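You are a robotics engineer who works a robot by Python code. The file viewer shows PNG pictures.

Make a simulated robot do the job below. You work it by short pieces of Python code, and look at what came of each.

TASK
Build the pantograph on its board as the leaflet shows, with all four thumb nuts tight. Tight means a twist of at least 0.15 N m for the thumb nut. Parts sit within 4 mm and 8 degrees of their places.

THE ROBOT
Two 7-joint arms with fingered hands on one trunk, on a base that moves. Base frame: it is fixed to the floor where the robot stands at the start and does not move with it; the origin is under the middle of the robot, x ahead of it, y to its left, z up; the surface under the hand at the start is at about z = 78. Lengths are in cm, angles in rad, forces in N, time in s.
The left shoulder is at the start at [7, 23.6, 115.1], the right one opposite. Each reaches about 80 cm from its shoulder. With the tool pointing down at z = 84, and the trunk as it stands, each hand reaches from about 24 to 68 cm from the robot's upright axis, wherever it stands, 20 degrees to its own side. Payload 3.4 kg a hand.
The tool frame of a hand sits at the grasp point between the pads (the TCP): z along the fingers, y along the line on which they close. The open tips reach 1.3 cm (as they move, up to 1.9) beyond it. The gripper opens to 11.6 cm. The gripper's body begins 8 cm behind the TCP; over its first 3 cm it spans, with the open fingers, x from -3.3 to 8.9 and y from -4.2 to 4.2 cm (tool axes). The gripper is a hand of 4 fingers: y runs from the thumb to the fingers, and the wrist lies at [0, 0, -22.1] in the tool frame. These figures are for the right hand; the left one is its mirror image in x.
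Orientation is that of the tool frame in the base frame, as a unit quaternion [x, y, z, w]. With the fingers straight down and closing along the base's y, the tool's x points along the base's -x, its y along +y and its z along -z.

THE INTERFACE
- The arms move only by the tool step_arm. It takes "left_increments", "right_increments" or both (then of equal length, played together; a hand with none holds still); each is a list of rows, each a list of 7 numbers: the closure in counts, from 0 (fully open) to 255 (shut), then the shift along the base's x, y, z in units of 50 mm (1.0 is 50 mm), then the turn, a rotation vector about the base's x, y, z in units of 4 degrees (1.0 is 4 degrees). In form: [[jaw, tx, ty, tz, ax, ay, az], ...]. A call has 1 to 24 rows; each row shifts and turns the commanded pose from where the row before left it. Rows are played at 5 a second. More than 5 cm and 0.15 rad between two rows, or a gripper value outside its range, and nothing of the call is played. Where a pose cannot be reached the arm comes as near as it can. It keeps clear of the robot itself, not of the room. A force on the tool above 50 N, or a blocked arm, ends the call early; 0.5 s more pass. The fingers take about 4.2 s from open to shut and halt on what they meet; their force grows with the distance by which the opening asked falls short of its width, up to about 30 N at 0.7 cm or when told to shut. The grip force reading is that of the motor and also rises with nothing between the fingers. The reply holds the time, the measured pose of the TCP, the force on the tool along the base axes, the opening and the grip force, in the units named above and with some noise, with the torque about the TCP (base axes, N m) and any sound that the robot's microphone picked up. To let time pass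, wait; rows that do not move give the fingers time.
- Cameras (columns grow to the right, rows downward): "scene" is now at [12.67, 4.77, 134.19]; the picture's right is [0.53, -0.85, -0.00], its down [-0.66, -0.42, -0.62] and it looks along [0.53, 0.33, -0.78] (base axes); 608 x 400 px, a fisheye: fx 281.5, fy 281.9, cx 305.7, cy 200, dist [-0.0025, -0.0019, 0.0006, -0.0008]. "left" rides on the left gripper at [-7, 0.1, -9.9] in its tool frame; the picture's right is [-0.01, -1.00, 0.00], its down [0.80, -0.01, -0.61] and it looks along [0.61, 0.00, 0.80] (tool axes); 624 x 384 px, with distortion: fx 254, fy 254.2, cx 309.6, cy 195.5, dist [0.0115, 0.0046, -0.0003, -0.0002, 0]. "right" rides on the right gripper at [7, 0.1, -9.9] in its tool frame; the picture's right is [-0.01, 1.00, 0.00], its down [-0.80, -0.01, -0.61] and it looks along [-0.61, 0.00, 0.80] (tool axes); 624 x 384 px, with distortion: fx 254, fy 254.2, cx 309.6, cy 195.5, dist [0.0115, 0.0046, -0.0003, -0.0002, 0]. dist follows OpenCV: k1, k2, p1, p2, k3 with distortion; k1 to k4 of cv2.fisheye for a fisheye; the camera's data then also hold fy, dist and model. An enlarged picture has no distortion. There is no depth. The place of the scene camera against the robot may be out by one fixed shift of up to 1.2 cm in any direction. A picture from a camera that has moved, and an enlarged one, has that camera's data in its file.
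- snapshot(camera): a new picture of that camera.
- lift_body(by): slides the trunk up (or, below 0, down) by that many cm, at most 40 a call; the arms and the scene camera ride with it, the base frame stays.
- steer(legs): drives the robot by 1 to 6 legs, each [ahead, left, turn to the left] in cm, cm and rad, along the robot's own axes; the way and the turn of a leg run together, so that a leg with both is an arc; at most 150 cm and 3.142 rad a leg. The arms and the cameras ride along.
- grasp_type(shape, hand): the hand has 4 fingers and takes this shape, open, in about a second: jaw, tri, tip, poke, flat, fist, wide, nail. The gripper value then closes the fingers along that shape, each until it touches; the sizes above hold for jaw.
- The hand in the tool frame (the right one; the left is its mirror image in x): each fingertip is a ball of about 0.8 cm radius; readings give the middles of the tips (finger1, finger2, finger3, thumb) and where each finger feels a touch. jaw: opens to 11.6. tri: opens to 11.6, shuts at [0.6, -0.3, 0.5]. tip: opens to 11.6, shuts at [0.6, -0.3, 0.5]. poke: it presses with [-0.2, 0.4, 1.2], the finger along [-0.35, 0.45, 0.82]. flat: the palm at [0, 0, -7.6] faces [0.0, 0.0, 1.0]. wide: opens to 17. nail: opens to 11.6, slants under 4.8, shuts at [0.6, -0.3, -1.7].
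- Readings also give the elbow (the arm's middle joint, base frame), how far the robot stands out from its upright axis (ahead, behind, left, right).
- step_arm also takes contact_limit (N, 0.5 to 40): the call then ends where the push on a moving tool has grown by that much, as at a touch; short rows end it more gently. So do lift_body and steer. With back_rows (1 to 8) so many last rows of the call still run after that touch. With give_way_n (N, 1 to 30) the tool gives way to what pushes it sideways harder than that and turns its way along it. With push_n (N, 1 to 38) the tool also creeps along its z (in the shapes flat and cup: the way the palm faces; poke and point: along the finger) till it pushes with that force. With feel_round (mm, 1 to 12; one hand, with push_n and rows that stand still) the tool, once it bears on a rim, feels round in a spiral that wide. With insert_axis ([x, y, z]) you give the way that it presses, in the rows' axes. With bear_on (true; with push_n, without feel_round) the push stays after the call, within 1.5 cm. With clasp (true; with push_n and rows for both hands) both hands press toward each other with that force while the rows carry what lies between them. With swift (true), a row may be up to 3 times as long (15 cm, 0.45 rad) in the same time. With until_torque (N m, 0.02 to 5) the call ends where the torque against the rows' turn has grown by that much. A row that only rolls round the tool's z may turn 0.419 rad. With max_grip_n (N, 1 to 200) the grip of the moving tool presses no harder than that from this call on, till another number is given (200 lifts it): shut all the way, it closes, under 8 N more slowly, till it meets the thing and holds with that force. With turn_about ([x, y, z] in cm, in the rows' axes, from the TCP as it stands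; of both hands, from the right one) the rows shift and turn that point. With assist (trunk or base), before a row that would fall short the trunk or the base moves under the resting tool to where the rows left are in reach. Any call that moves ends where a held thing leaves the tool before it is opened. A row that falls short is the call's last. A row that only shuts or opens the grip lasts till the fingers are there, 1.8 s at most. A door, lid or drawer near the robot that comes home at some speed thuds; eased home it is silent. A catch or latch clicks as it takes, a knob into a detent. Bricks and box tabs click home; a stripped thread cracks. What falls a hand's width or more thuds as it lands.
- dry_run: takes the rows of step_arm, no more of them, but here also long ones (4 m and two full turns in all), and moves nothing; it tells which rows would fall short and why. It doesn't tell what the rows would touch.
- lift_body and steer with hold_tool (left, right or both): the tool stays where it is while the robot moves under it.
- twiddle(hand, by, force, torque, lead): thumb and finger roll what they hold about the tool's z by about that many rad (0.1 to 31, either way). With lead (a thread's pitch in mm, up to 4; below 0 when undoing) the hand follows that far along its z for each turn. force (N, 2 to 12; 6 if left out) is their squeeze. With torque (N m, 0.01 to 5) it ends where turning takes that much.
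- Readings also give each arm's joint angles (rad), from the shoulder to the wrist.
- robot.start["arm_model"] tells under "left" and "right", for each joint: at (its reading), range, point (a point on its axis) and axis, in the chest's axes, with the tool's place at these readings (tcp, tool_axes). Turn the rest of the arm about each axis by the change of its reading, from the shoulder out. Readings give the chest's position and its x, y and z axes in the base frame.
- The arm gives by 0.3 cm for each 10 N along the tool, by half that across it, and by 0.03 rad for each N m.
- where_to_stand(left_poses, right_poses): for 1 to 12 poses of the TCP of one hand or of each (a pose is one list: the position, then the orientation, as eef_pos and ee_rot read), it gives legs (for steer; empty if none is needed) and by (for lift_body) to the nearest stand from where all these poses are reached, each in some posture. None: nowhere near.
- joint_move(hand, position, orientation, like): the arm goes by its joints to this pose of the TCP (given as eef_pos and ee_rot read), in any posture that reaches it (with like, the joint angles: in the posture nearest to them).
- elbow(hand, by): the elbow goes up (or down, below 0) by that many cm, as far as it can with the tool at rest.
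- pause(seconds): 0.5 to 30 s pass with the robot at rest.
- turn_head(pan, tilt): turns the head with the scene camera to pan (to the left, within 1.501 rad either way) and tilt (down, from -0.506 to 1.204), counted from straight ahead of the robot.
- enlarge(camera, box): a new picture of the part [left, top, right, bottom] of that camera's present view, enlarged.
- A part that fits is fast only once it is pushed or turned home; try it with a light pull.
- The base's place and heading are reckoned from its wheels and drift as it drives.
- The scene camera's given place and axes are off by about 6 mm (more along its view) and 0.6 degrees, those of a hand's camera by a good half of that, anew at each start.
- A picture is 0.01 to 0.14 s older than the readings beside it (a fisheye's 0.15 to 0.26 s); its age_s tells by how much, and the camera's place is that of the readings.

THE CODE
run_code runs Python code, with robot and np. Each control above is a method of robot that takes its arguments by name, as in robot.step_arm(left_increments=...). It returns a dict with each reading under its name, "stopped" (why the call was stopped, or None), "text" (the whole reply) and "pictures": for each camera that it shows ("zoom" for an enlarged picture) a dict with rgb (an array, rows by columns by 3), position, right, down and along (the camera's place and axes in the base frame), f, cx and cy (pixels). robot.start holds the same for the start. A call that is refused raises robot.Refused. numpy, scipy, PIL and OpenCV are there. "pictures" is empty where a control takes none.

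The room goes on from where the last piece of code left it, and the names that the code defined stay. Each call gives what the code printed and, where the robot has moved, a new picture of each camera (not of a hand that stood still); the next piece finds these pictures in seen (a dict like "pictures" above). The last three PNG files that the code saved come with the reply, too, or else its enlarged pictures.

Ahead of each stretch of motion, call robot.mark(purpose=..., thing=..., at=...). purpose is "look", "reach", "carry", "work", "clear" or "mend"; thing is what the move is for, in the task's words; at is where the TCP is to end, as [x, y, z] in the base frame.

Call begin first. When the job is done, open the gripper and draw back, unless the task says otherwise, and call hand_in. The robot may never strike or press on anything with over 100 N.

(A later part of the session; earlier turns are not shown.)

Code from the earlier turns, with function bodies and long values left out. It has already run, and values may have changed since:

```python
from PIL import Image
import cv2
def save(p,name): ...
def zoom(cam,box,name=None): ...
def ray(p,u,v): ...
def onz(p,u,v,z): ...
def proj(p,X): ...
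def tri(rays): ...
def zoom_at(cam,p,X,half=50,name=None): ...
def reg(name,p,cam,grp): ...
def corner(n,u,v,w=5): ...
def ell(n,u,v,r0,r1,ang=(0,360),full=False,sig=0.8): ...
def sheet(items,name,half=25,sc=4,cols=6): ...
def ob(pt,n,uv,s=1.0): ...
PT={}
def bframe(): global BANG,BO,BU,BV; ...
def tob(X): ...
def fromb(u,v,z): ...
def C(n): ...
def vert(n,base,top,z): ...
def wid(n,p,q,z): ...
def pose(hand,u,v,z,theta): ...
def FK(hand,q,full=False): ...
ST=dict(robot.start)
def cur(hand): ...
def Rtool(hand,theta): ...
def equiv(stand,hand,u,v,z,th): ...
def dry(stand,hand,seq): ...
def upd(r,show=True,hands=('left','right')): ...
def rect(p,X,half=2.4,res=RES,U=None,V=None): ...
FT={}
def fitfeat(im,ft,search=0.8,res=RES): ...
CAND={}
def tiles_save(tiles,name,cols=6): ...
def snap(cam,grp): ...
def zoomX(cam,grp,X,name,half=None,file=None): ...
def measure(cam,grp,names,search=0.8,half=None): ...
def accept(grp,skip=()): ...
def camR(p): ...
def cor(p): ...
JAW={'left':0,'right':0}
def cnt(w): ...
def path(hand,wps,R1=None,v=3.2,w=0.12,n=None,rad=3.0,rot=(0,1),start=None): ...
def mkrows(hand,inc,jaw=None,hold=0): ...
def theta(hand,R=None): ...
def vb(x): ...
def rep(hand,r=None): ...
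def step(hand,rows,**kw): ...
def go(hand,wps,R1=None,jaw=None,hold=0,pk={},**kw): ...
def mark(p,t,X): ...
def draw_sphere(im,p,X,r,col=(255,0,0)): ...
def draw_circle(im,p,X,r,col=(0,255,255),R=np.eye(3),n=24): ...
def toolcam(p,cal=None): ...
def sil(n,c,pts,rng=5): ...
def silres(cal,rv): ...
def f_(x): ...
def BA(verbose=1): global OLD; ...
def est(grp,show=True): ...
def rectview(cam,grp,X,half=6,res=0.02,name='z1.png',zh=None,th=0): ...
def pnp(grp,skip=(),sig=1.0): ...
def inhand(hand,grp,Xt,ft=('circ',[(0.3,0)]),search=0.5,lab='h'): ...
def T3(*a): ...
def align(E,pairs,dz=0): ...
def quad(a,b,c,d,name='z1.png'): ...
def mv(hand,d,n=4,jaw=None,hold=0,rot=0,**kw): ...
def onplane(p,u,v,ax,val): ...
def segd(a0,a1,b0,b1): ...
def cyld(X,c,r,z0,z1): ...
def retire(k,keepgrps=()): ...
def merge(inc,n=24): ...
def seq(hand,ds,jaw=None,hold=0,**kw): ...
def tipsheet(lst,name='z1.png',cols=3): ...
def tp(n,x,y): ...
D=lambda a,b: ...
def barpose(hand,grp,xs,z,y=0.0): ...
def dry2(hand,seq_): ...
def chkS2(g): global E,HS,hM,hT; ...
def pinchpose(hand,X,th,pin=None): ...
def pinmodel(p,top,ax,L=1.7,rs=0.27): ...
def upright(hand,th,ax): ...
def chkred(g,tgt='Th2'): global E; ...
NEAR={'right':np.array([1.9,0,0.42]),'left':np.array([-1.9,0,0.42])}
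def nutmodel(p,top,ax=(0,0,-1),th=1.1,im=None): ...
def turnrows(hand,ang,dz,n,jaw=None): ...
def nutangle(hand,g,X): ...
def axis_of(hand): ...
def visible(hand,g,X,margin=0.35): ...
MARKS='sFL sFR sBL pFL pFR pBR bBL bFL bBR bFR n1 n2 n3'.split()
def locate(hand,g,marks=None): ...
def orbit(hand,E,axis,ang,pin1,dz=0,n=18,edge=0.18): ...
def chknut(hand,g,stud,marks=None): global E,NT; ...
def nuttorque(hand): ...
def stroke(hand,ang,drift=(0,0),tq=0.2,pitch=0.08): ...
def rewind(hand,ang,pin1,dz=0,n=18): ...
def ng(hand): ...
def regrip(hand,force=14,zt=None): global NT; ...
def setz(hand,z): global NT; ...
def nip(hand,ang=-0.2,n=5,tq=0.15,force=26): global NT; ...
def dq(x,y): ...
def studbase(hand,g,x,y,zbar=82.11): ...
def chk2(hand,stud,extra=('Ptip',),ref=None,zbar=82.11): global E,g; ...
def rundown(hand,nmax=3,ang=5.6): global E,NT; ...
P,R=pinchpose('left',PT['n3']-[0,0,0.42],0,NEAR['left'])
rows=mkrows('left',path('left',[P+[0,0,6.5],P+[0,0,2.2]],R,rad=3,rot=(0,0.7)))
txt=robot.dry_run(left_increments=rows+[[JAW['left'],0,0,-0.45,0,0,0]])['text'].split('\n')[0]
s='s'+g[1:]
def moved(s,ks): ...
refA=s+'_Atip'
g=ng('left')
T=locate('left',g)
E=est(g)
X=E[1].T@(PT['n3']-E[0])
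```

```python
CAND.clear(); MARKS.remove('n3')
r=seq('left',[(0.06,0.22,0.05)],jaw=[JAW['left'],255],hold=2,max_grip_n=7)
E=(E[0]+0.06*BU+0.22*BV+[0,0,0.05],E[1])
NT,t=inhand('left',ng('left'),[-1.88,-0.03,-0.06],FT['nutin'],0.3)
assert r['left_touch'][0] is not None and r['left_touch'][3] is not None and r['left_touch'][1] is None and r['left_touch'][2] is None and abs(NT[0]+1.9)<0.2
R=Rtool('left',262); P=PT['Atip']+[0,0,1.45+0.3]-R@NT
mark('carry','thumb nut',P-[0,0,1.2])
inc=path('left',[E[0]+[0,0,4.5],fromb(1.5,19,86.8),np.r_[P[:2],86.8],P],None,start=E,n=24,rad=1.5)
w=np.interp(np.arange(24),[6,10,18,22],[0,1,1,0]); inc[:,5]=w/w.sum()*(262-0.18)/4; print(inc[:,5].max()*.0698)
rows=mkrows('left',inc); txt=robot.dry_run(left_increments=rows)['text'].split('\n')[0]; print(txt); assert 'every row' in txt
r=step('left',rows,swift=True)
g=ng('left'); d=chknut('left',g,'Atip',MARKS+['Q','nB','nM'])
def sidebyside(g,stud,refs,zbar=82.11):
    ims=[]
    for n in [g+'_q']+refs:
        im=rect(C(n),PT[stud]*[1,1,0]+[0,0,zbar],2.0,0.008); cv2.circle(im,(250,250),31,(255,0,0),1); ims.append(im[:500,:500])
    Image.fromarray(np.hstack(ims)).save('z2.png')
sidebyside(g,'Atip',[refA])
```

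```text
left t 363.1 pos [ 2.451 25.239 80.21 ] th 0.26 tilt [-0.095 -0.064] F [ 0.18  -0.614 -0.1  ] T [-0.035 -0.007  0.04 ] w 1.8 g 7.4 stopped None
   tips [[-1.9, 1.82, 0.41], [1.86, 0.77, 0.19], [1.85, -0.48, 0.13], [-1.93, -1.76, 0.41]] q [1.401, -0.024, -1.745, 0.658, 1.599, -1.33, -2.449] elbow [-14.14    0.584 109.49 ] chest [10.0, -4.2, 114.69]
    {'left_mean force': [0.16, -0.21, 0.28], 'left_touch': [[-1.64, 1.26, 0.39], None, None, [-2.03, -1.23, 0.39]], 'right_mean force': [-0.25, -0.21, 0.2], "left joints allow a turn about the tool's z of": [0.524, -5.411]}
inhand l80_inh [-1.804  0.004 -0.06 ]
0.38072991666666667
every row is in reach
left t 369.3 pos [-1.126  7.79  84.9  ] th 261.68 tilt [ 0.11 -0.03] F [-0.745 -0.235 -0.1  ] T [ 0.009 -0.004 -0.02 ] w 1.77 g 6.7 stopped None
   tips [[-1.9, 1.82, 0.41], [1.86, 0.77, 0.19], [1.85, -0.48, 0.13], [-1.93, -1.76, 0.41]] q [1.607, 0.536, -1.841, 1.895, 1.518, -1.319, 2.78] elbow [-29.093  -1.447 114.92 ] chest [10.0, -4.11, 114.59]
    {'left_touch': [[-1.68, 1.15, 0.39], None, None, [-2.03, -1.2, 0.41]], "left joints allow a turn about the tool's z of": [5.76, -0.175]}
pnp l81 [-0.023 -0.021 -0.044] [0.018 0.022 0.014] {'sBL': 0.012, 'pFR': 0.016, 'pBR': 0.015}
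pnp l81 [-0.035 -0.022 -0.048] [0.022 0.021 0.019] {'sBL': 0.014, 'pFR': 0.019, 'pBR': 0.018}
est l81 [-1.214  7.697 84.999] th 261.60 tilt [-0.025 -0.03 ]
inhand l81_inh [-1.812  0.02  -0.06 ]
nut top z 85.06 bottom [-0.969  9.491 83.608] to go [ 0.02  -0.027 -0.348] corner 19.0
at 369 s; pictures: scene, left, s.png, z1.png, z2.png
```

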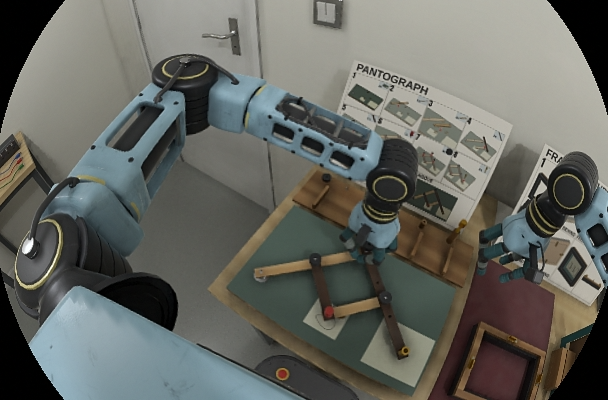

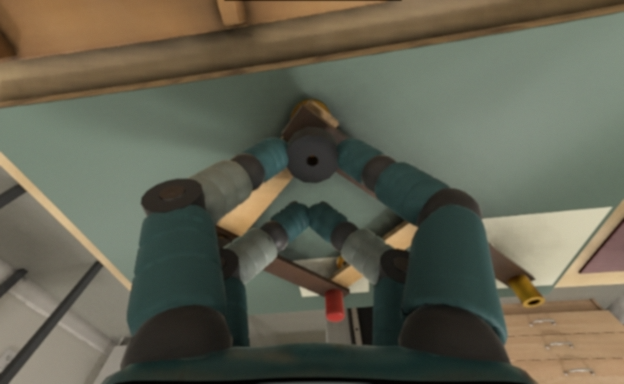

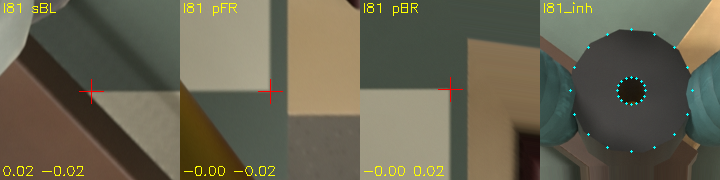

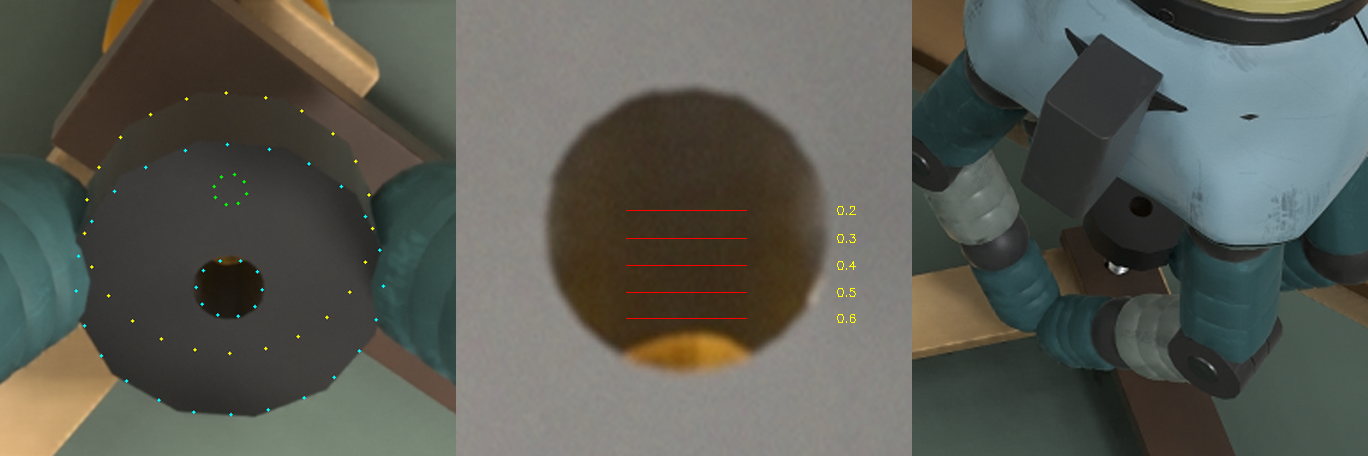

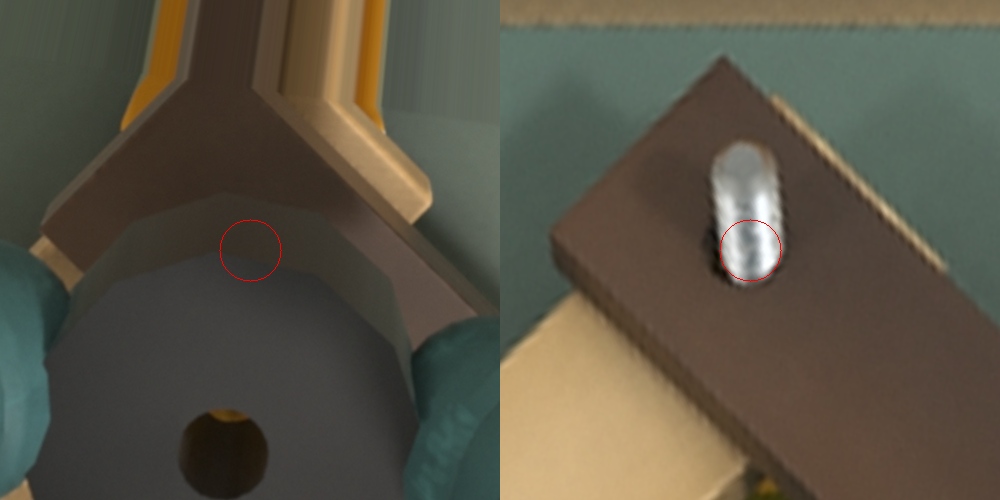

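```python
CAND.clear()
r=seq('left',[(-0.03,-0.01,-0.15)]+[(0,0,-0.125)]*10,contact_limit=2)
g=ng('left'); d=chknut('left',g,'Atip'); sidebyside(g,'Atip',[refA])
```

```text
left t 371.8 pos [-1.266  7.794 83.66 ] th 261.68 tilt [ 0.11 -0.03] F [ 0.24  -0.206  0.5  ] T [-0.027  0.065  0.   ] w 1.77 g 7.2 stopped None
   tips [[-1.9, 1.82, 0.41], [1.86, 0.77, 0.19], [1.85, -0.48, 0.13], [-1.93, -1.76, 0.41]] q [1.585, 0.531, -1.855, 1.883, 1.494, -1.3, 2.779] elbow [-29.208  -1.464 114.1  ] chest [10.01, -4.11, 114.58]
    {'left_touch': [[-1.71, 1.08, 0.46], None, None, [-2.03, -1.17, 0.38]], "left joints allow a turn about the tool's z of": [5.76, -0.175]}
pnp l82 [ 0.033 -0.055 -0.053] [ 0.014  0.039 -0.055] {'sBL': 0.004, 'pFR': 0.011, 'bFR': 0.011}
pnp l82 [ 0.037 -0.06  -0.059] [ 0.016  0.039 -0.056] {'sBL': 0.004, 'pFR': 0.019, 'bFR': 0.01}
est l82 [-1.248  7.673 83.658] th 261.65 tilt [ 0.085 -0.078]
inhand l82_inh [-1.818  0.006 -0.06 ]
nut top z 83.72 bottom [-0.988  9.47  82.266] to go [ 0.039 -0.005  0.994] corner 19.0
at 372 s; pictures: scene, left, s.png, z1.png, z2.png
```

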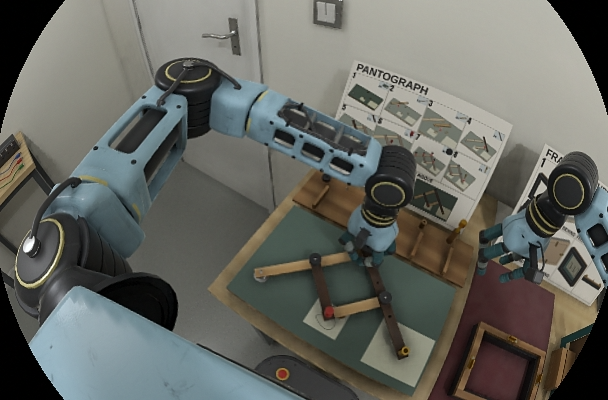

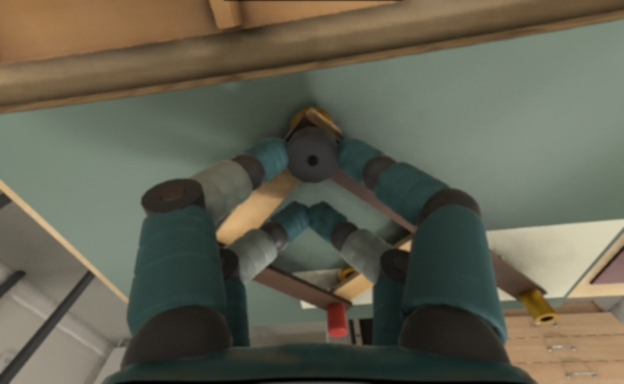

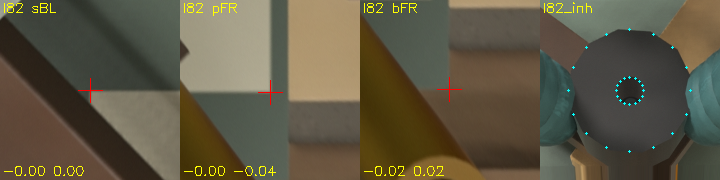

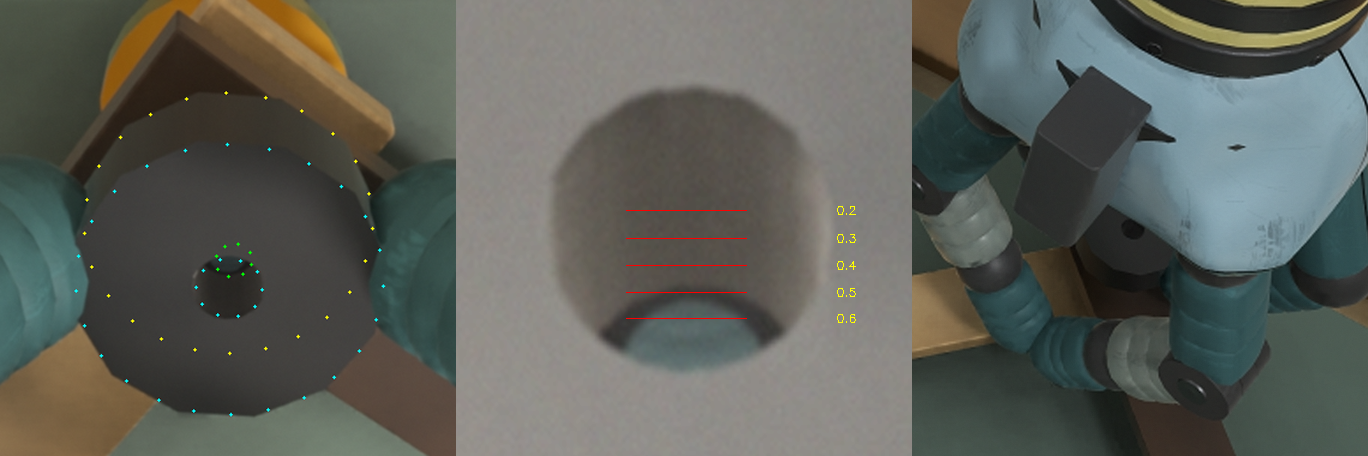

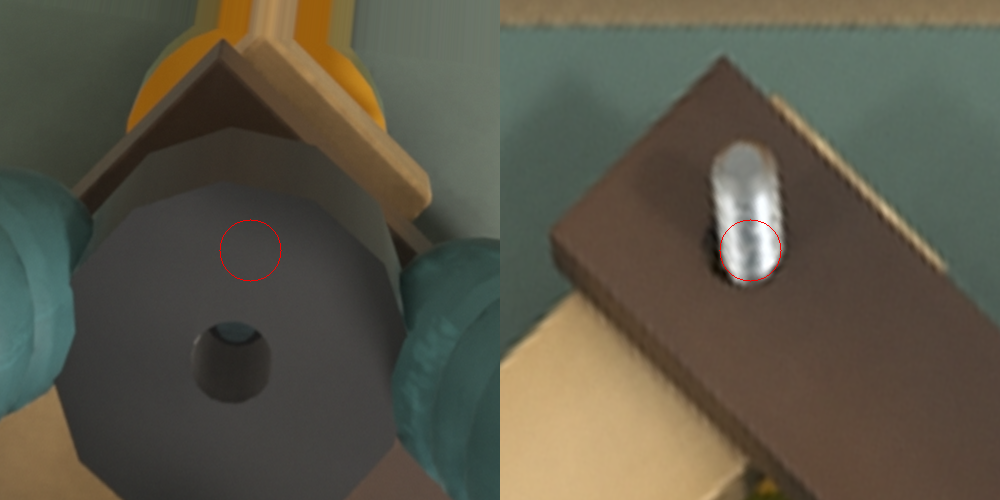

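```python
CAND.clear()
txt=robot.dry_run(left_increments=turnrows('left',-5.6,-0.07,20),turn_about=axis_of('left'))['text'].split('\n')[0]; print(txt); assert 'every row' in txt
mark('work','thumb nut',cur('left')[0])
r=stroke('left',-5.6,pitch=0.16,tq=0.15)
g=ng('left'); d=chknut('left',g,'Atip')
```

```text
every row is in reach
left t 376.7 pos [-1.32  11.373 83.8  ] th 101.50 tilt [-0.228  0.022] F [ 1.447 -0.162  0.1  ] T [ 0.015 -0.017  0.01 ] w 1.74 g 7.1 stopped None
   tips [[-1.9, 1.82, 0.41], [1.86, 0.77, 0.19], [1.85, -0.48, 0.13], [-1.93, -1.76, 0.41]] q [1.6, 0.478, -1.869, 1.726, 1.552, -1.288, -0.129] elbow [-27.953  -0.856 114.81 ] chest [10.02, -4.11, 114.6]
    {'left_touch': [[-1.77, 1.17, 0.42], None, None, [-2.05, -1.09, 0.4]], "left joints allow a turn about the tool's z of": [2.793, -3.142]}
   torque about nut -0.015
left t 381.4 pos [ 0.134  7.964 83.65 ] th 301.01 tilt [-0.097 -0.237] F [-0.453  1.267 -0.2  ] T [-0.002 -0.032 -0.02 ] w 1.53 g 7.0 stopped None
   tips [[-1.9, 1.82, 0.41], [1.86, 0.9, 0.23], [1.91, -0.43, 0.33], [-1.76, -1.83, 0.46]] q [1.618, 0.473, -1.89, 1.843, 1.532, -1.274, -2.806] elbow [-27.956  -1.049 115.1  ] chest [10.03, -4.1, 114.56]
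    {'left_touch': [[-1.81, 1.21, 0.43], None, None, [-1.91, -1.21, 0.51]], "left joints allow a turn about the tool's z of": [0.175, -5.76]}
   torque about nut -0.015
pnp l83 [-0.031  0.016  0.154] [ 0.028 -0.024  0.048] {'pFL': 0.01, 'bBR': 0.012}
pnp l83 [-0.028  0.011  0.147] [ 0.026 -0.024  0.036] {'pFL': 0.009, 'bBR': 0.011}
est l83 [ 0.127  7.89  83.645] th 301.11 tilt [-0.079 -0.288]
inhand l83_inh [-1.826  0.004 -0.06 ]
nut top z 83.70 bottom [-0.822  9.444 82.248] to go [-0.128  0.021  1.012] corner 18.0
at 381 s; pictures: scene, left, s.png, z1.png
```

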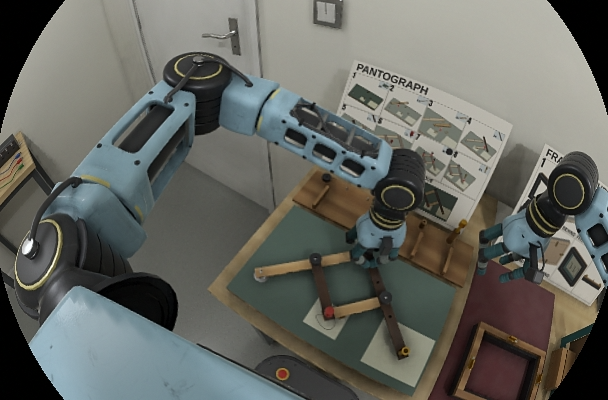

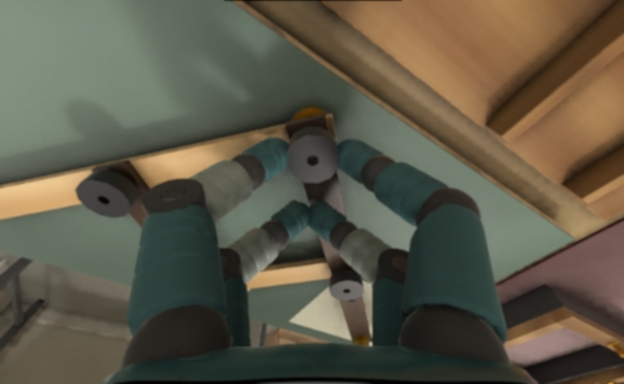

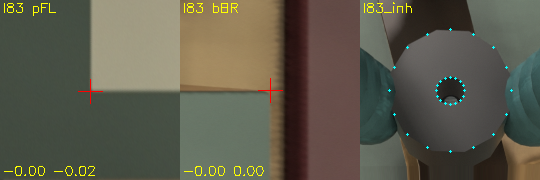

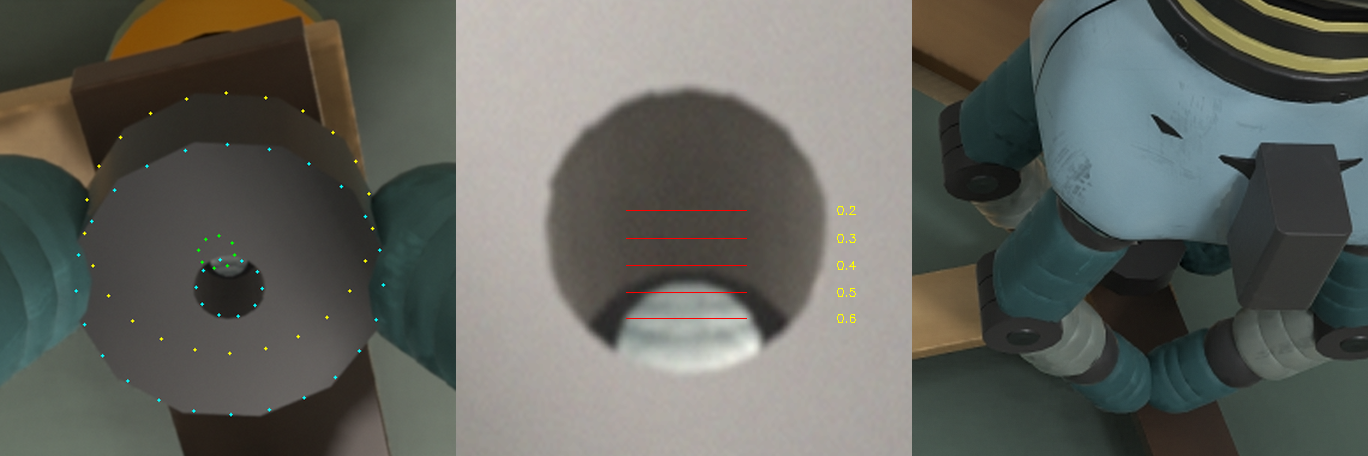

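```python
CAND.clear()
def rep(hand,r=None):
    P,R=cur(hand)
    print(hand,'t',ST['clock'],'pos',tob(P),'th %.1f'%theta(hand),'F',vb(ST[hand+'_wrist_force']),'Tz',ST[hand+'_torque'][2],'w',ST[hand+'_grip_width'],'g',ST[hand+'_grasp_force'],'touch',[int(t is not None) for t in (r or {}).get(hand+'_touch',[])],'stopped',ST['stopped'])
    if r is not None:
        ex={k:v for k,v in r.items() if k not in robot.start and not any(w in k for w in('touch','mean force','joints allow','stopped'))}
        if ex: print('   ',ex)
def rundown(hand,nmax=3,ang=5.6):
    global E,NT
    for i in range(nmax):
        E=cur(hand); rewind(hand,ang,NEAR[hand],dz=-0.03)
        regrip(hand,18)
        r=stroke(hand,-ang,pitch=0.09,tq=0.15)
        NT,t=inhand(hand,ng(hand),NT,FT['nutin'],0.28)
        if r['stopped']: break
rundown('left')
g=ng('left'); d=chknut('left',g,'Atip')
```

```text
left t 386.7 pos [-1.14   7.677 83.69 ] th 261.6 F [-0.408  0.059 -0.3  ] Tz 0.0 w 3.8 g 0.1 touch [] stopped None
inhand l84_inh [-1.858 -0.038 -0.06 ]
left t 389.5 pos [-1.168  7.689 83.68 ] th 261.5 F [-0.055  0.13  -0.4  ] Tz -0.03 w 1.44 g 17.8 touch [1, 0, 0, 1] stopped None
inhand l85_inh [-1.8   -0.078 -0.06 ]
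left t 394.4 pos [-1.052 11.208 83.75 ] th 101.1 F [-2.172  2.081  0.7  ] Tz -0.01 w 1.45 g 17.7 touch [1, 0, 0, 1] stopped None
   torque about nut 0.023
left t 399.2 pos [ 0.081  7.835 83.72 ] th 300.5 F [-0.355  1.767 -0.1  ] Tz 0.02 w 1.48 g 18.0 touch [1, 0, 0, 1] stopped None
   torque about nut 0.029
inhand l86_inh [-1.824 -0.096 -0.06 ]
left t 404.4 pos [-1.197  7.538 83.68 ] th 261.6 F [-0.121  1.022 -0.9  ] Tz -0.03 w 3.64 g 0.1 touch [] stopped None
inhand l87_inh [-2.048  0.062 -0.06 ]
left t 406.7 pos [-1.109  7.675 83.53 ] th 261.3 F [-0.621  1.12   0.   ] Tz -0.02 w 1.75 g 17.9 touch [1, 0, 0, 1] stopped None
inhand l88_inh [-1.778  0.092 -0.06 ]
left t 411.6 pos [-1.413 11.119 83.59 ] th 101.0 F [ 0.966  2.09  -0.4  ] Tz 0.04 w 1.71 g 18.1 touch [1, 0, 0, 1] stopped None
   torque about nut 0.014
left t 416.6 pos [ 0.064  8.004 83.63 ] th 300.3 F [-0.821 -0.42   0.5  ] Tz 0.03 w 1.61 g 18.1 touch [1, 0, 0, 1] stopped None
   torque about nut 0.014
inhand l89_inh [-1.81   0.068 -0.06 ]
left t 421.7 pos [-1.296  7.666 83.57 ] th 261.0 F [ 0.223  0.017 -0.4  ] Tz 0.0 w 3.84 g 0.0 touch [] stopped None
inhand l90_inh [-2.098 -0.132 -0.06 ]
left t 424.4 pos [-1.256  7.79  83.65 ] th 261.0 F [0.206 0.24  0.6  ] Tz -0.03 w 1.38 g 18.4 touch [1, 0, 0, 1] stopped None
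inhand l91_inh [-1.86   0.032 -0.06 ]
left t 429.4 pos [-1.176 11.432 83.7  ] th 100.6 F [-1.054 -1.513 -0.1  ] Tz 0.04 w 1.37 g 18.4 touch [1, 0, 0, 1] stopped None
   torque about nut 0.065
left t 432.2 pos [ 0.816 10.809 83.52 ] th 34.5 F [ 0.904 -0.695  0.5  ] Tz 0.12 w 1.37 g 17.4 touch [1, 0, 0, 1] stopped stopped in row 10 (left hand): the torque grew by the amount asked; the commanded pose is now the measured one
   torque about nut 0.100
inhand l92_inh [-1.986 -0.016 -0.06 ]
pnp l93 [-0.    -0.008  0.002] [0.003 0.001 0.003] {'pBR': 0.001}
pnp l93 [-0.    -0.007  0.002] [0.003 0.001 0.003] {'pBR': 0.001}
est l93 [ 0.528 10.729 83.637] th 34.45 tilt [-0.081 -0.279]
inhand l93_inh [-1.984 -0.018 -0.06 ]
nut top z 83.70 bottom [-1.12   9.615 82.254] to go [ 0.17  -0.15   1.006] corner 19.0
at 432 s; pictures: scene, left, s.png, z1.png
```

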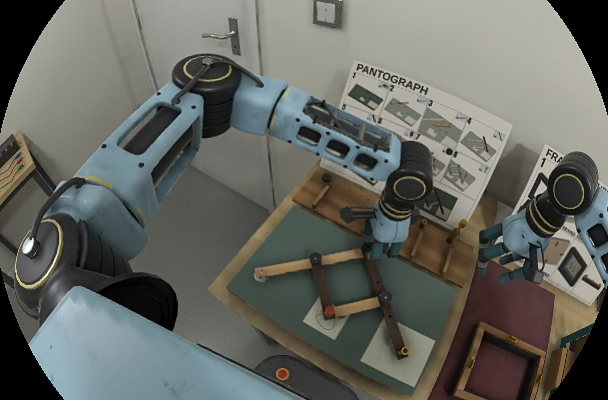

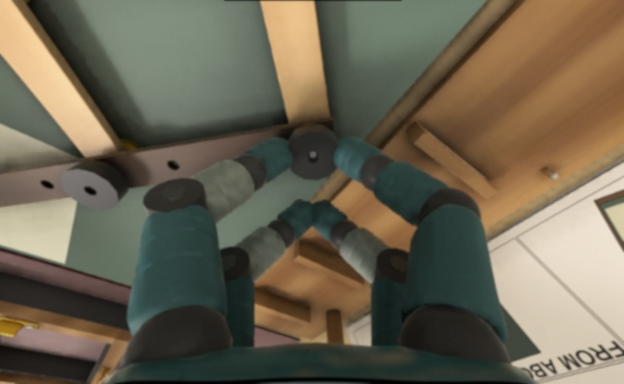

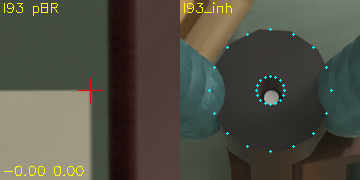

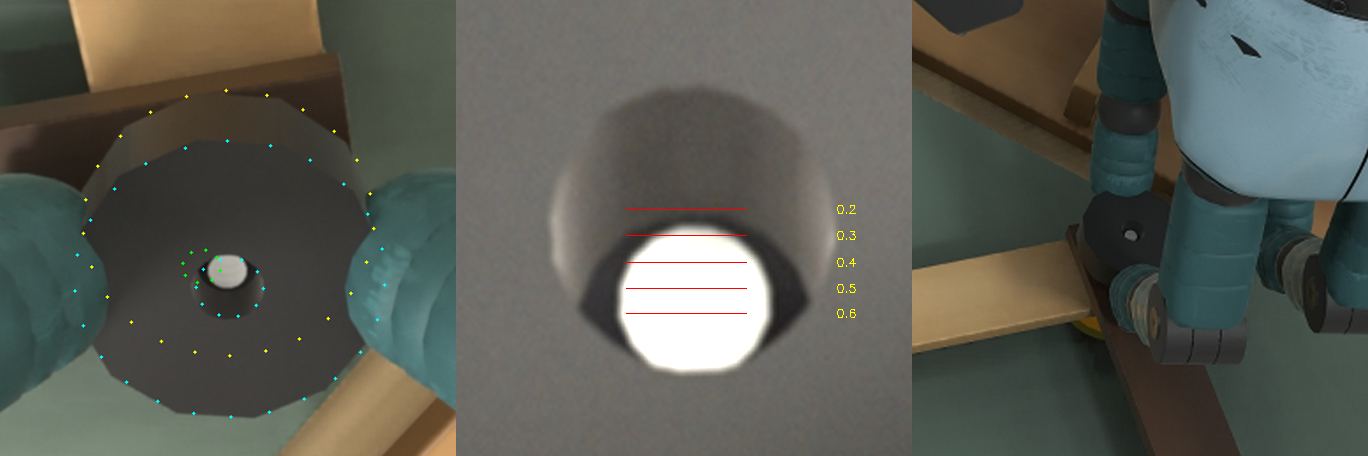

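```python
CAND.clear(); setz('left',0.08)
r=nip('left',-0.2,5,tq=0.2)
```

```text
left t 434.3 pos [ 0.801 10.35  83.66 ] th 23.4 F [-0.033  0.446  0.2  ] Tz 0.23 w 1.37 g 26.1 touch [1, 0, 0, 1] stopped None
   torque about nut 0.238
inhand l94_inh [-1.871  0.003  0.08 ]
   corner 18.0
at 434 s; pictures: scene, left, s.png
```

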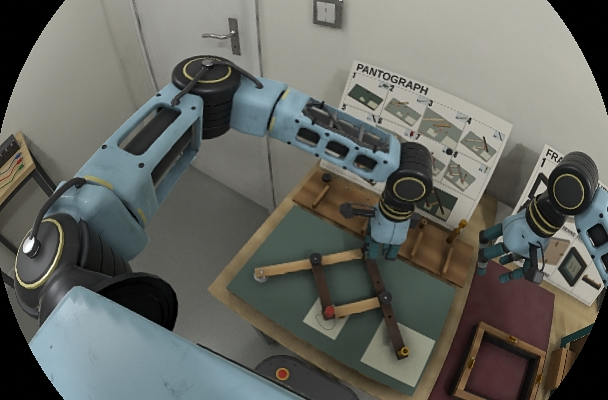

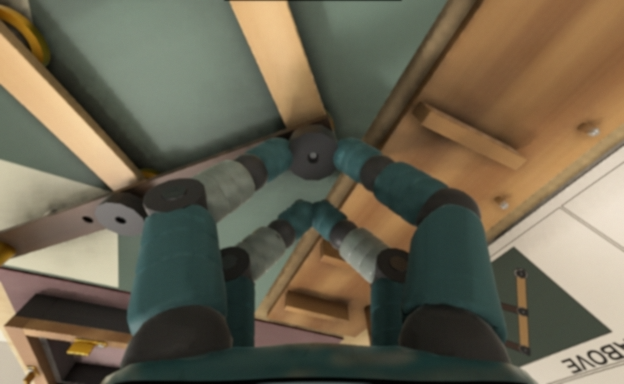

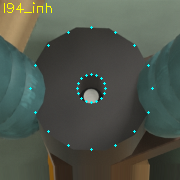

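```python
mark('clear','thumb nut',cur('left')[0]+[0,0,10])
step('left',mkrows('left',[],cnt(3.3),hold=1))
r=upd(robot.lift_body(by=10),False); rep('left',r); rep('right'); print(ST['chest position'])
P,R=pinchpose('left',PT['n1']-[0,0,0.42],180,NEAR['left'])
mark('reach','thumb nut',P)
inc=path('left',[P+[0,0,7.5]-1.0*BV,P+[0,0,2.2]],R,n=18,rad=3,rot=(0,0.72))
rows=mkrows('left',inc); print(inc[:,5].sum()*4,inc[:,5].max()*.0698)
txt=robot.dry_run(left_increments=rows+[[JAW['left'],0,0,-0.45,0,0,0]])['text'].split('\n')[0]; print(txt); assert 'every row' in txt
step('left',rows,swift=True)
g=ng('left'); T=locate('left',g); E=est(g); print('nut in tool',E[1].T@(PT['n1']-E[0]))
s='s'+g[1:]; PT['nA']=fromb(-0.95,9.55,83.53); FT['nA']=FT['nutin']
T+=measure('scene',s,['bFL','sFL','pFL','pFR','bBR','Q','redT','nB','nM','nA'],0.3); tiles_save(T,'s.png',7); pnp(s,['Q','redT','nB','nM','nA'])
```

```text
left t 435.5 pos [ 0.793 10.332 83.67 ] th 23.1 F [ 0.273 -0.652 -0.2  ] Tz 0.01 w 3.28 g 0.0 touch [] stopped None
left t 437.3 pos [ 0.992 10.315 93.48 ] th 23.3 F [ 0.332 -0.244 -0.4  ] Tz 0.0 w 3.3 g 0.0 touch [] stopped None
right t 437.3 pos [ 22.005  11.782 104.13 ] th 99.7 F [0.733 0.996 0.7  ] Tz -0.04 w 3.32 g 0.1 touch [] stopped None
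[10.04, -4.11, 124.73]
156.7404322358454 0.2739885560882257
every row is in reach
left t 441.3 pos [-21.071  24.717  82.57 ] th 179.8 F [0.821 0.42  0.   ] Tz 0.03 w 3.3 g 0.1 touch [] stopped None
pnp l95 [-0.136 -0.128 -0.196] [ 0.021 -0.026  0.124] {'bBL': 0.043, 'n1': 0.092}
pnp l95 [-0.102 -0.139 -0.15 ] [ 0.021 -0.025  0.122] {'bBL': 0.041, 'n1': 0.092}
est l95 [-21.069  24.534  82.507] th 179.71 tilt [ 0.147 -0.196]
nut in tool [-2.036 -0.01   2.25 ]
pnp s95 [ 0.01  -0.008  0.017] [-0.002 -0.008  0.   ] {'bFL': 0.009, 'sFL': 0.019, 'pFL': 0.01, 'pFR': 0.01, 'bBR': 0.01}
at 441 s; pictures: scene, right, left, s.png
```

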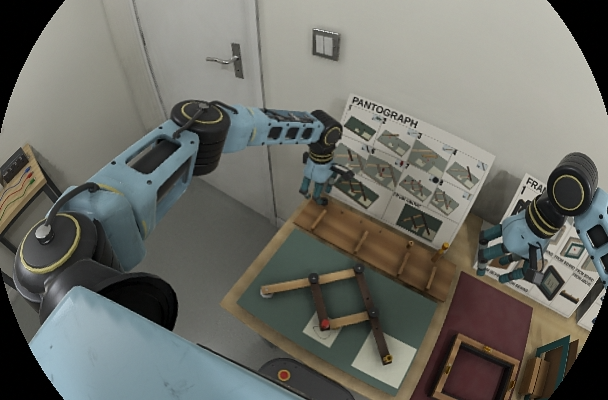

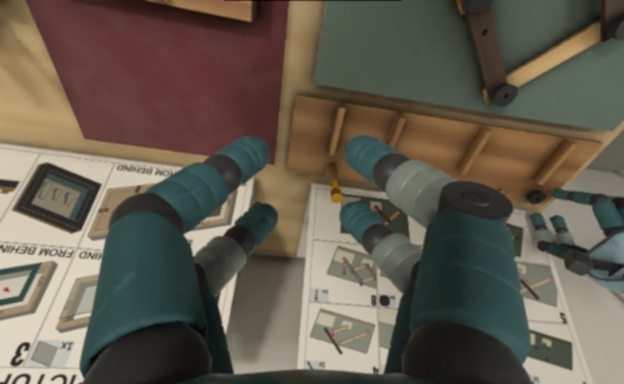

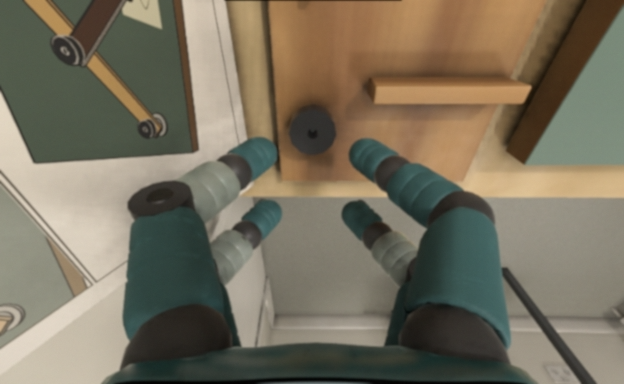

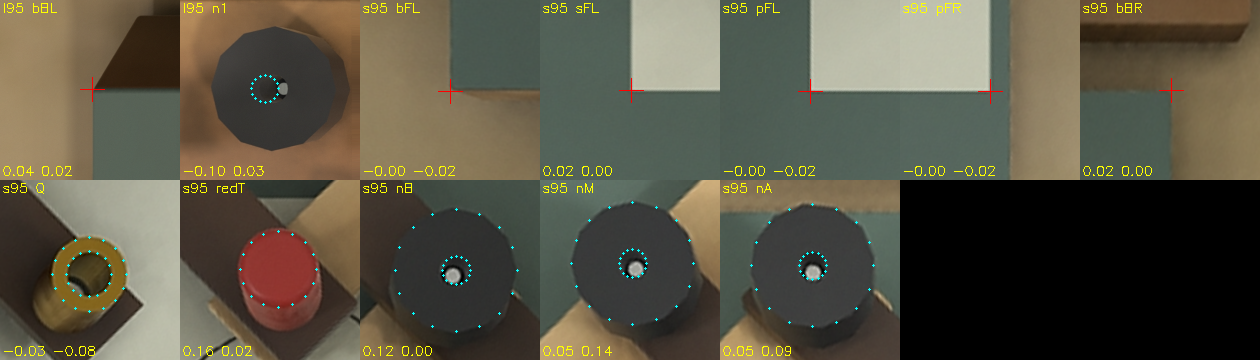

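```python
moved(s,['Q','nB','nM','nA']); CAND.clear(); FT['n1']=FT['nutin']
T=locate('left',g); E=est(g); print('nut in tool',E[1].T@(PT['n1']-E[0]))
r=go('left',[P],R,pk=dict(start=E,n=6),contact_limit=2.5)
g=ng('left'); T+=locate('left',g); E=est(g); X=E[1].T@(PT['n1']-E[0]); print('nut in tool',X); tiles_save(T,'s.png')
```

```text
Q [14.568 -6.074 84.1  ]
nB [ 6.942  1.728 83.5  ]
nM [-8.712  1.898 83.53 ]
nA [-0.909  9.653 83.53 ]
pnp l95 [-0.081 -0.075 -0.119] [ 0.02  -0.002  0.01 ] {'bBL': 0.01, 'n1': 0.018}
pnp l95 [-0.085 -0.078 -0.111] [ 0.02  -0.002  0.004] {'bBL': 0.009, 'n1': 0.017}
est l95 [-21.141  24.511  82.513] th 179.82 tilt [ 0.145 -0.142]
nut in tool [-2.108  0.007  2.256]
left t 443.1 pos [-20.904  24.703  80.22 ] th 179.8 F [-0.463  0.19   0.   ] Tz -0.04 w 3.3 g 0.0 touch [] stopped None
pnp l96 [-0.049 -0.06   0.032] [ 0.013 -0.02  -0.007] {'bBL': 0.005, 'n1': 0.002}
pnp l96 [-0.048 -0.066  0.037] [ 0.016 -0.019 -0.021] {'bBL': 0.008, 'n1': 0.002}
est l96 [-20.927  24.62   80.272] th 179.72 tilt [ 0.236 -0.033]
nut in tool [-1.901 -0.105  0.018]
at 443 s; pictures: scene, left, s.png
```

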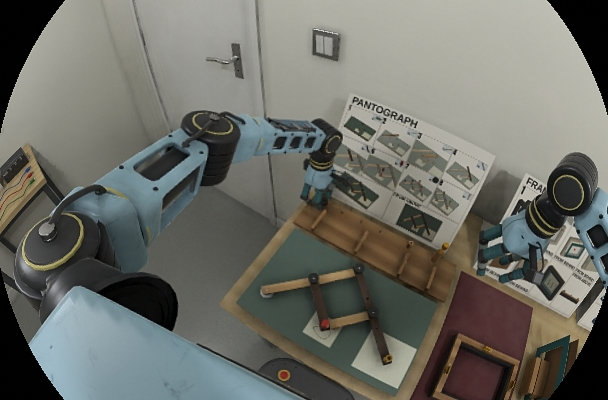

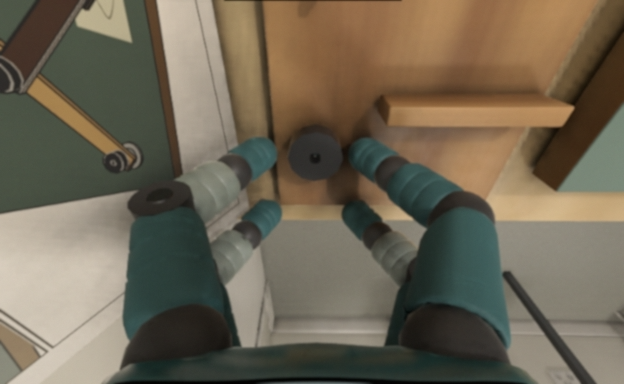

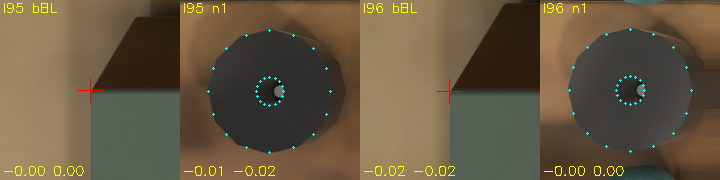

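```python
CAND.clear(); MARKS.remove('n1')
r=seq('left',[(0,-0.1,-0.04)],jaw=[JAW['left'],255],hold=2,max_grip_n=7)
E=(E[0]-0.1*BV+[0,0,-0.04],E[1])
NT,t=inhand('left',ng('left'),[-1.9,0,-0.02],FT['nutin'],0.3)
assert r['left_touch'][0] is not None and r['left_touch'][3] is not None and r['left_touch'][1] is None and r['left_touch'][2] is None and abs(NT[0]+1.9)<0.2
ok=False
for th in (268,260,250):
    R=Rtool('left',th); P=PT['Ptip']+[0,0,1.45+0.35]-R@NT
    rows=mkrows('left',path('left',[E[0]+[0,0,4.2],np.r_[P[:2],85.8],P],R,start=E,n=23,rad=1.8,rot=(0.25,0.93)))
    txt=robot.dry_run(left_increments=rows)['text'].split('\n')[0]; print(th,txt)
    if 'every row' in txt: ok=True; break
assert ok
mark('carry','thumb nut',P-[0,0,1.3])
r=step('left',rows); print(r["left joints allow a turn about the tool's z of"],r['left_joint angles'],tob(r['left_elbow']))
g=ng('left'); d=chknut('left',g,'Ptip',MARKS+['sFL','sFR'])
s='s'+g[1:]; zoomX('scene','s95',PT['Ptip'],'tmp',20); sidebyside(g,'Ptip',['s8_Ptip'],80.38)
```

```text
left t 445.3 pos [-20.877  24.637  80.21 ] th 179.8 F [-1.283 -0.23  -0.5  ] Tz 0.03 w 1.5 g 7.0 touch [1, 0, 0, 1] stopped None
inhand l97_inh [-1.848 -0.042 -0.02 ]
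268 every row is in reach
left t 450.4 pos [-16.549  -7.756  84.56 ] th 268.1 F [0.837 0.197 0.2  ] Tz 0.01 w 1.45 g 7.4 touch [1, 0, 0, 1] stopped None
[5.934, -0.175] [1.295, 1.237, -2.073, 2.423, 0.899, -1.175, 2.88] [-42.905 -16.336 119.99 ]
pnp l98 [ 0.054  0.136 -0.063] [-0.034  0.023 -0.026] {'sBL': 0.023, 'bFL': 0.019, 'sFL': 0.011, 'sFR': 0.007}
pnp l98 [ 0.057  0.136 -0.071] [-0.033  0.019 -0.027] {'sBL': 0.02, 'bFL': 0.017, 'sFL': 0.006, 'sFR': 0.006}
est l98 [-16.602  -7.873  84.615] th 268.16 tilt [-0.091 -0.449]
inhand l98_inh [-1.842 -0.034 -0.02 ]
nut top z 84.62 bottom [-16.511  -6.044  83.171] to go [ 0.007  0.044 -0.409] corner 7.0
at 450 s; pictures: scene, left, s.png, z1.png, z2.png
```

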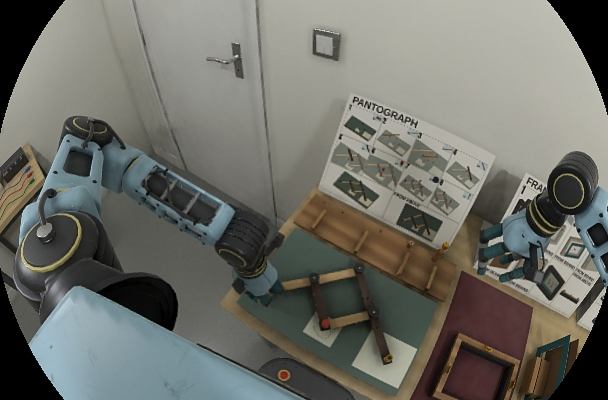

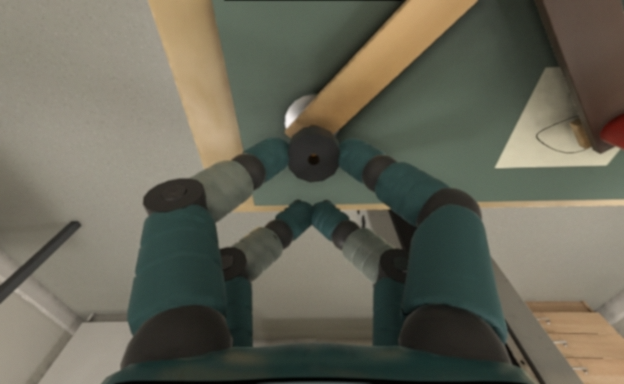

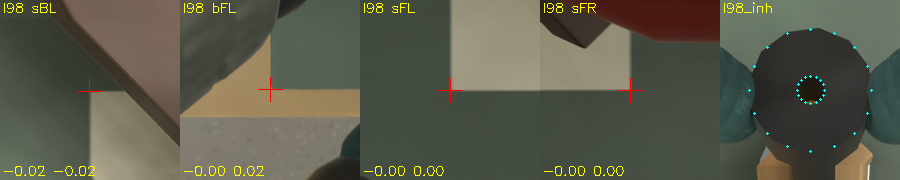

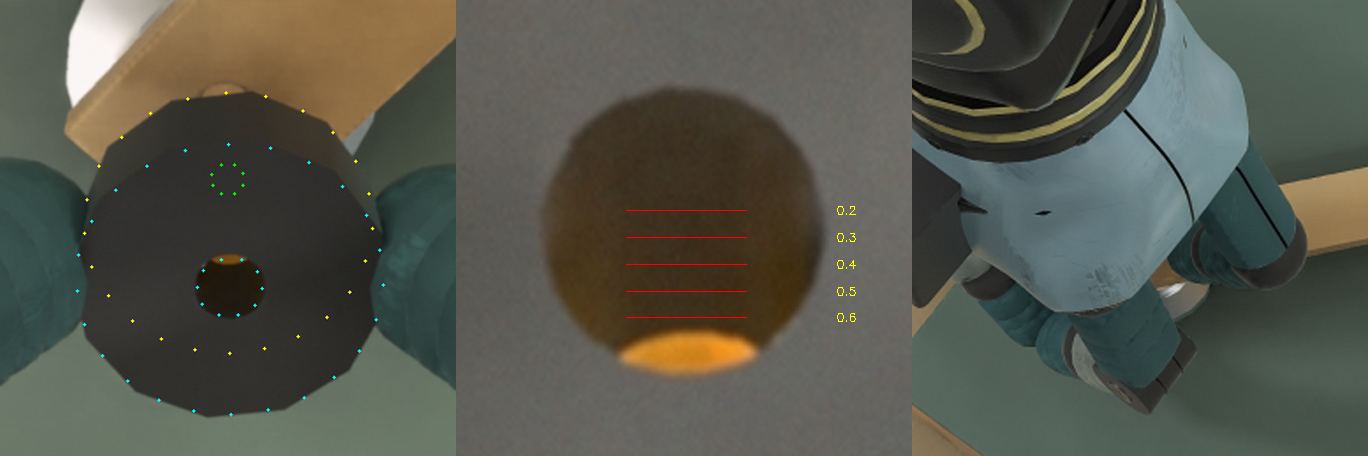

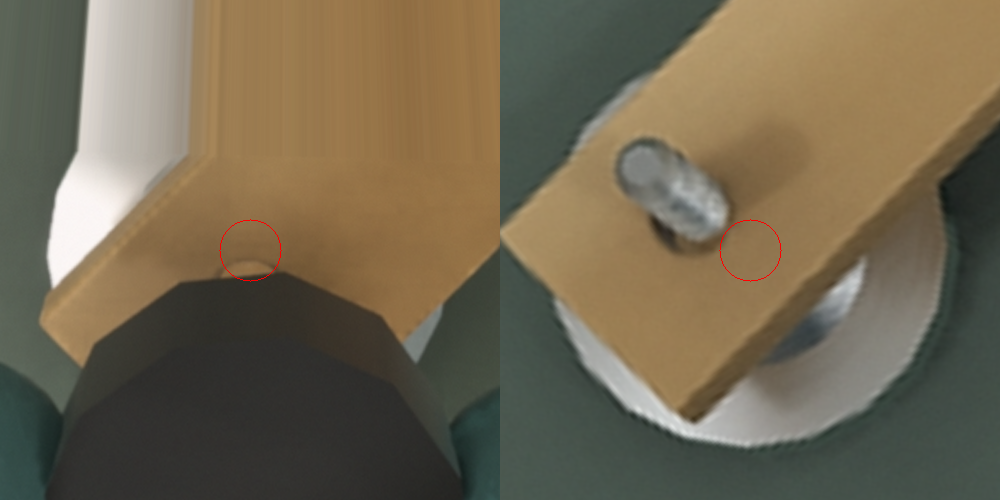

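```python
CAND.clear()
r=seq('left',[(-0.01,0.02,-0.15)]+[(0,0,-0.125)]*10,contact_limit=2)
g=ng('left'); d=chknut('left',g,'Ptip',MARKS+['sFL','sFR'])
print(robot.dry_run(left_increments=turnrows('left',-5.6,-0.07,20),turn_about=axis_of('left'))['text'].split('\n')[0])
```

```text
left t 453.4 pos [-16.572  -7.811  83.19 ] th 268.1 F [ 0.403 -0.598 -1.1  ] Tz 0.02 w 1.44 g 6.9 touch [1, 0, 0, 1] stopped stopped in row 11 (left hand): the force on the tool changed by as much as was asked; the commanded pose now lies on the row's line, as far along as the tool got
pnp l99 [ 0.18   0.065 -0.024] [-0.027  0.048 -0.068] {'sBL': 0.006, 'bFL': 0.022, 'sFL': 0.011}
pnp l99 [ 0.186  0.065 -0.006] [-0.024  0.048 -0.053] {'sBL': 0.011, 'bFL': 0.021, 'sFL': 0.01}
est l99 [-16.651  -7.958  83.252] th 268.16 tilt [-0.026 -0.47 ]
inhand l99_inh [-1.936 -0.062 -0.02 ]
nut top z 83.26 bottom [-16.528  -6.037  81.806] to go [0.024 0.037 0.955] corner 12.0
every row is in reach
at 453 s; pictures: scene, left, s.png, z1.png
```

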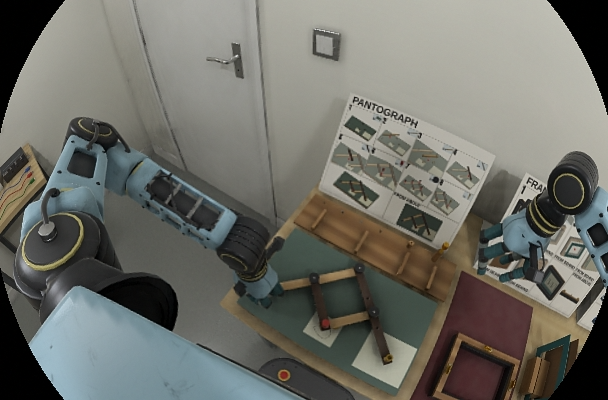

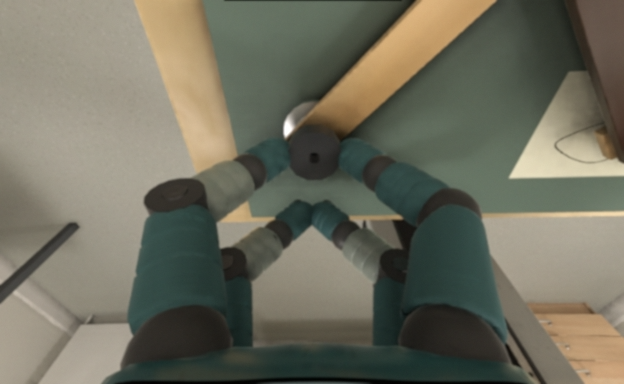

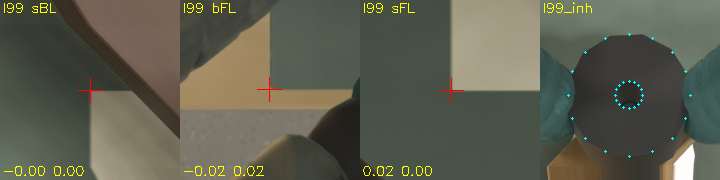

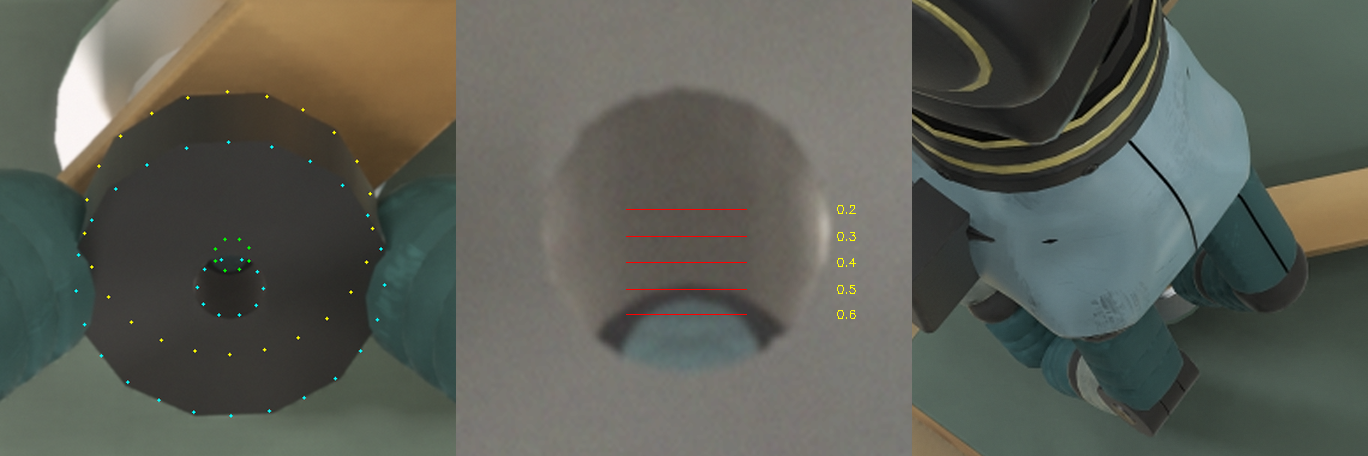

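```python
CAND.clear()
mark('work','thumb nut',cur('left')[0])
r=stroke('left',-5.6,pitch=0.16,tq=0.15)
g=ng('left'); d=chknut('left',g,'Ptip',MARKS+['sFL','sFR'])
```

```text
left t 458.2 pos [-16.976  -4.11   83.39 ] th 107.8 F [ 0.915 -1.457 -3.3  ] Tz 0.05 w 1.44 g 7.0 touch [1, 0, 0, 1] stopped None
   torque about nut 0.041
left t 463.2 pos [-15.333  -7.531  83.25 ] th 307.2 F [ 1.409 -0.254 -2.1  ] Tz 0.01 w 1.44 g 6.8 touch [1, 0, 0, 1] stopped None
   torque about nut 0.029
pnp l100 [0. 0. 0.] [0. 0. 0.] {}
pnp l100 [0. 0. 0.] [0. 0. 0.] {}
est l100 [-15.456  -7.661  83.288] th 307.11 tilt [ 0.068 -0.239]
inhand l100_inh [-1.974 -0.03  -0.02 ]
nut top z 83.30 bottom [-16.622  -6.074  81.85 ] to go [0.117 0.074 0.911] corner 11.0
at 463 s; pictures: scene, left, s.png, z1.png
```

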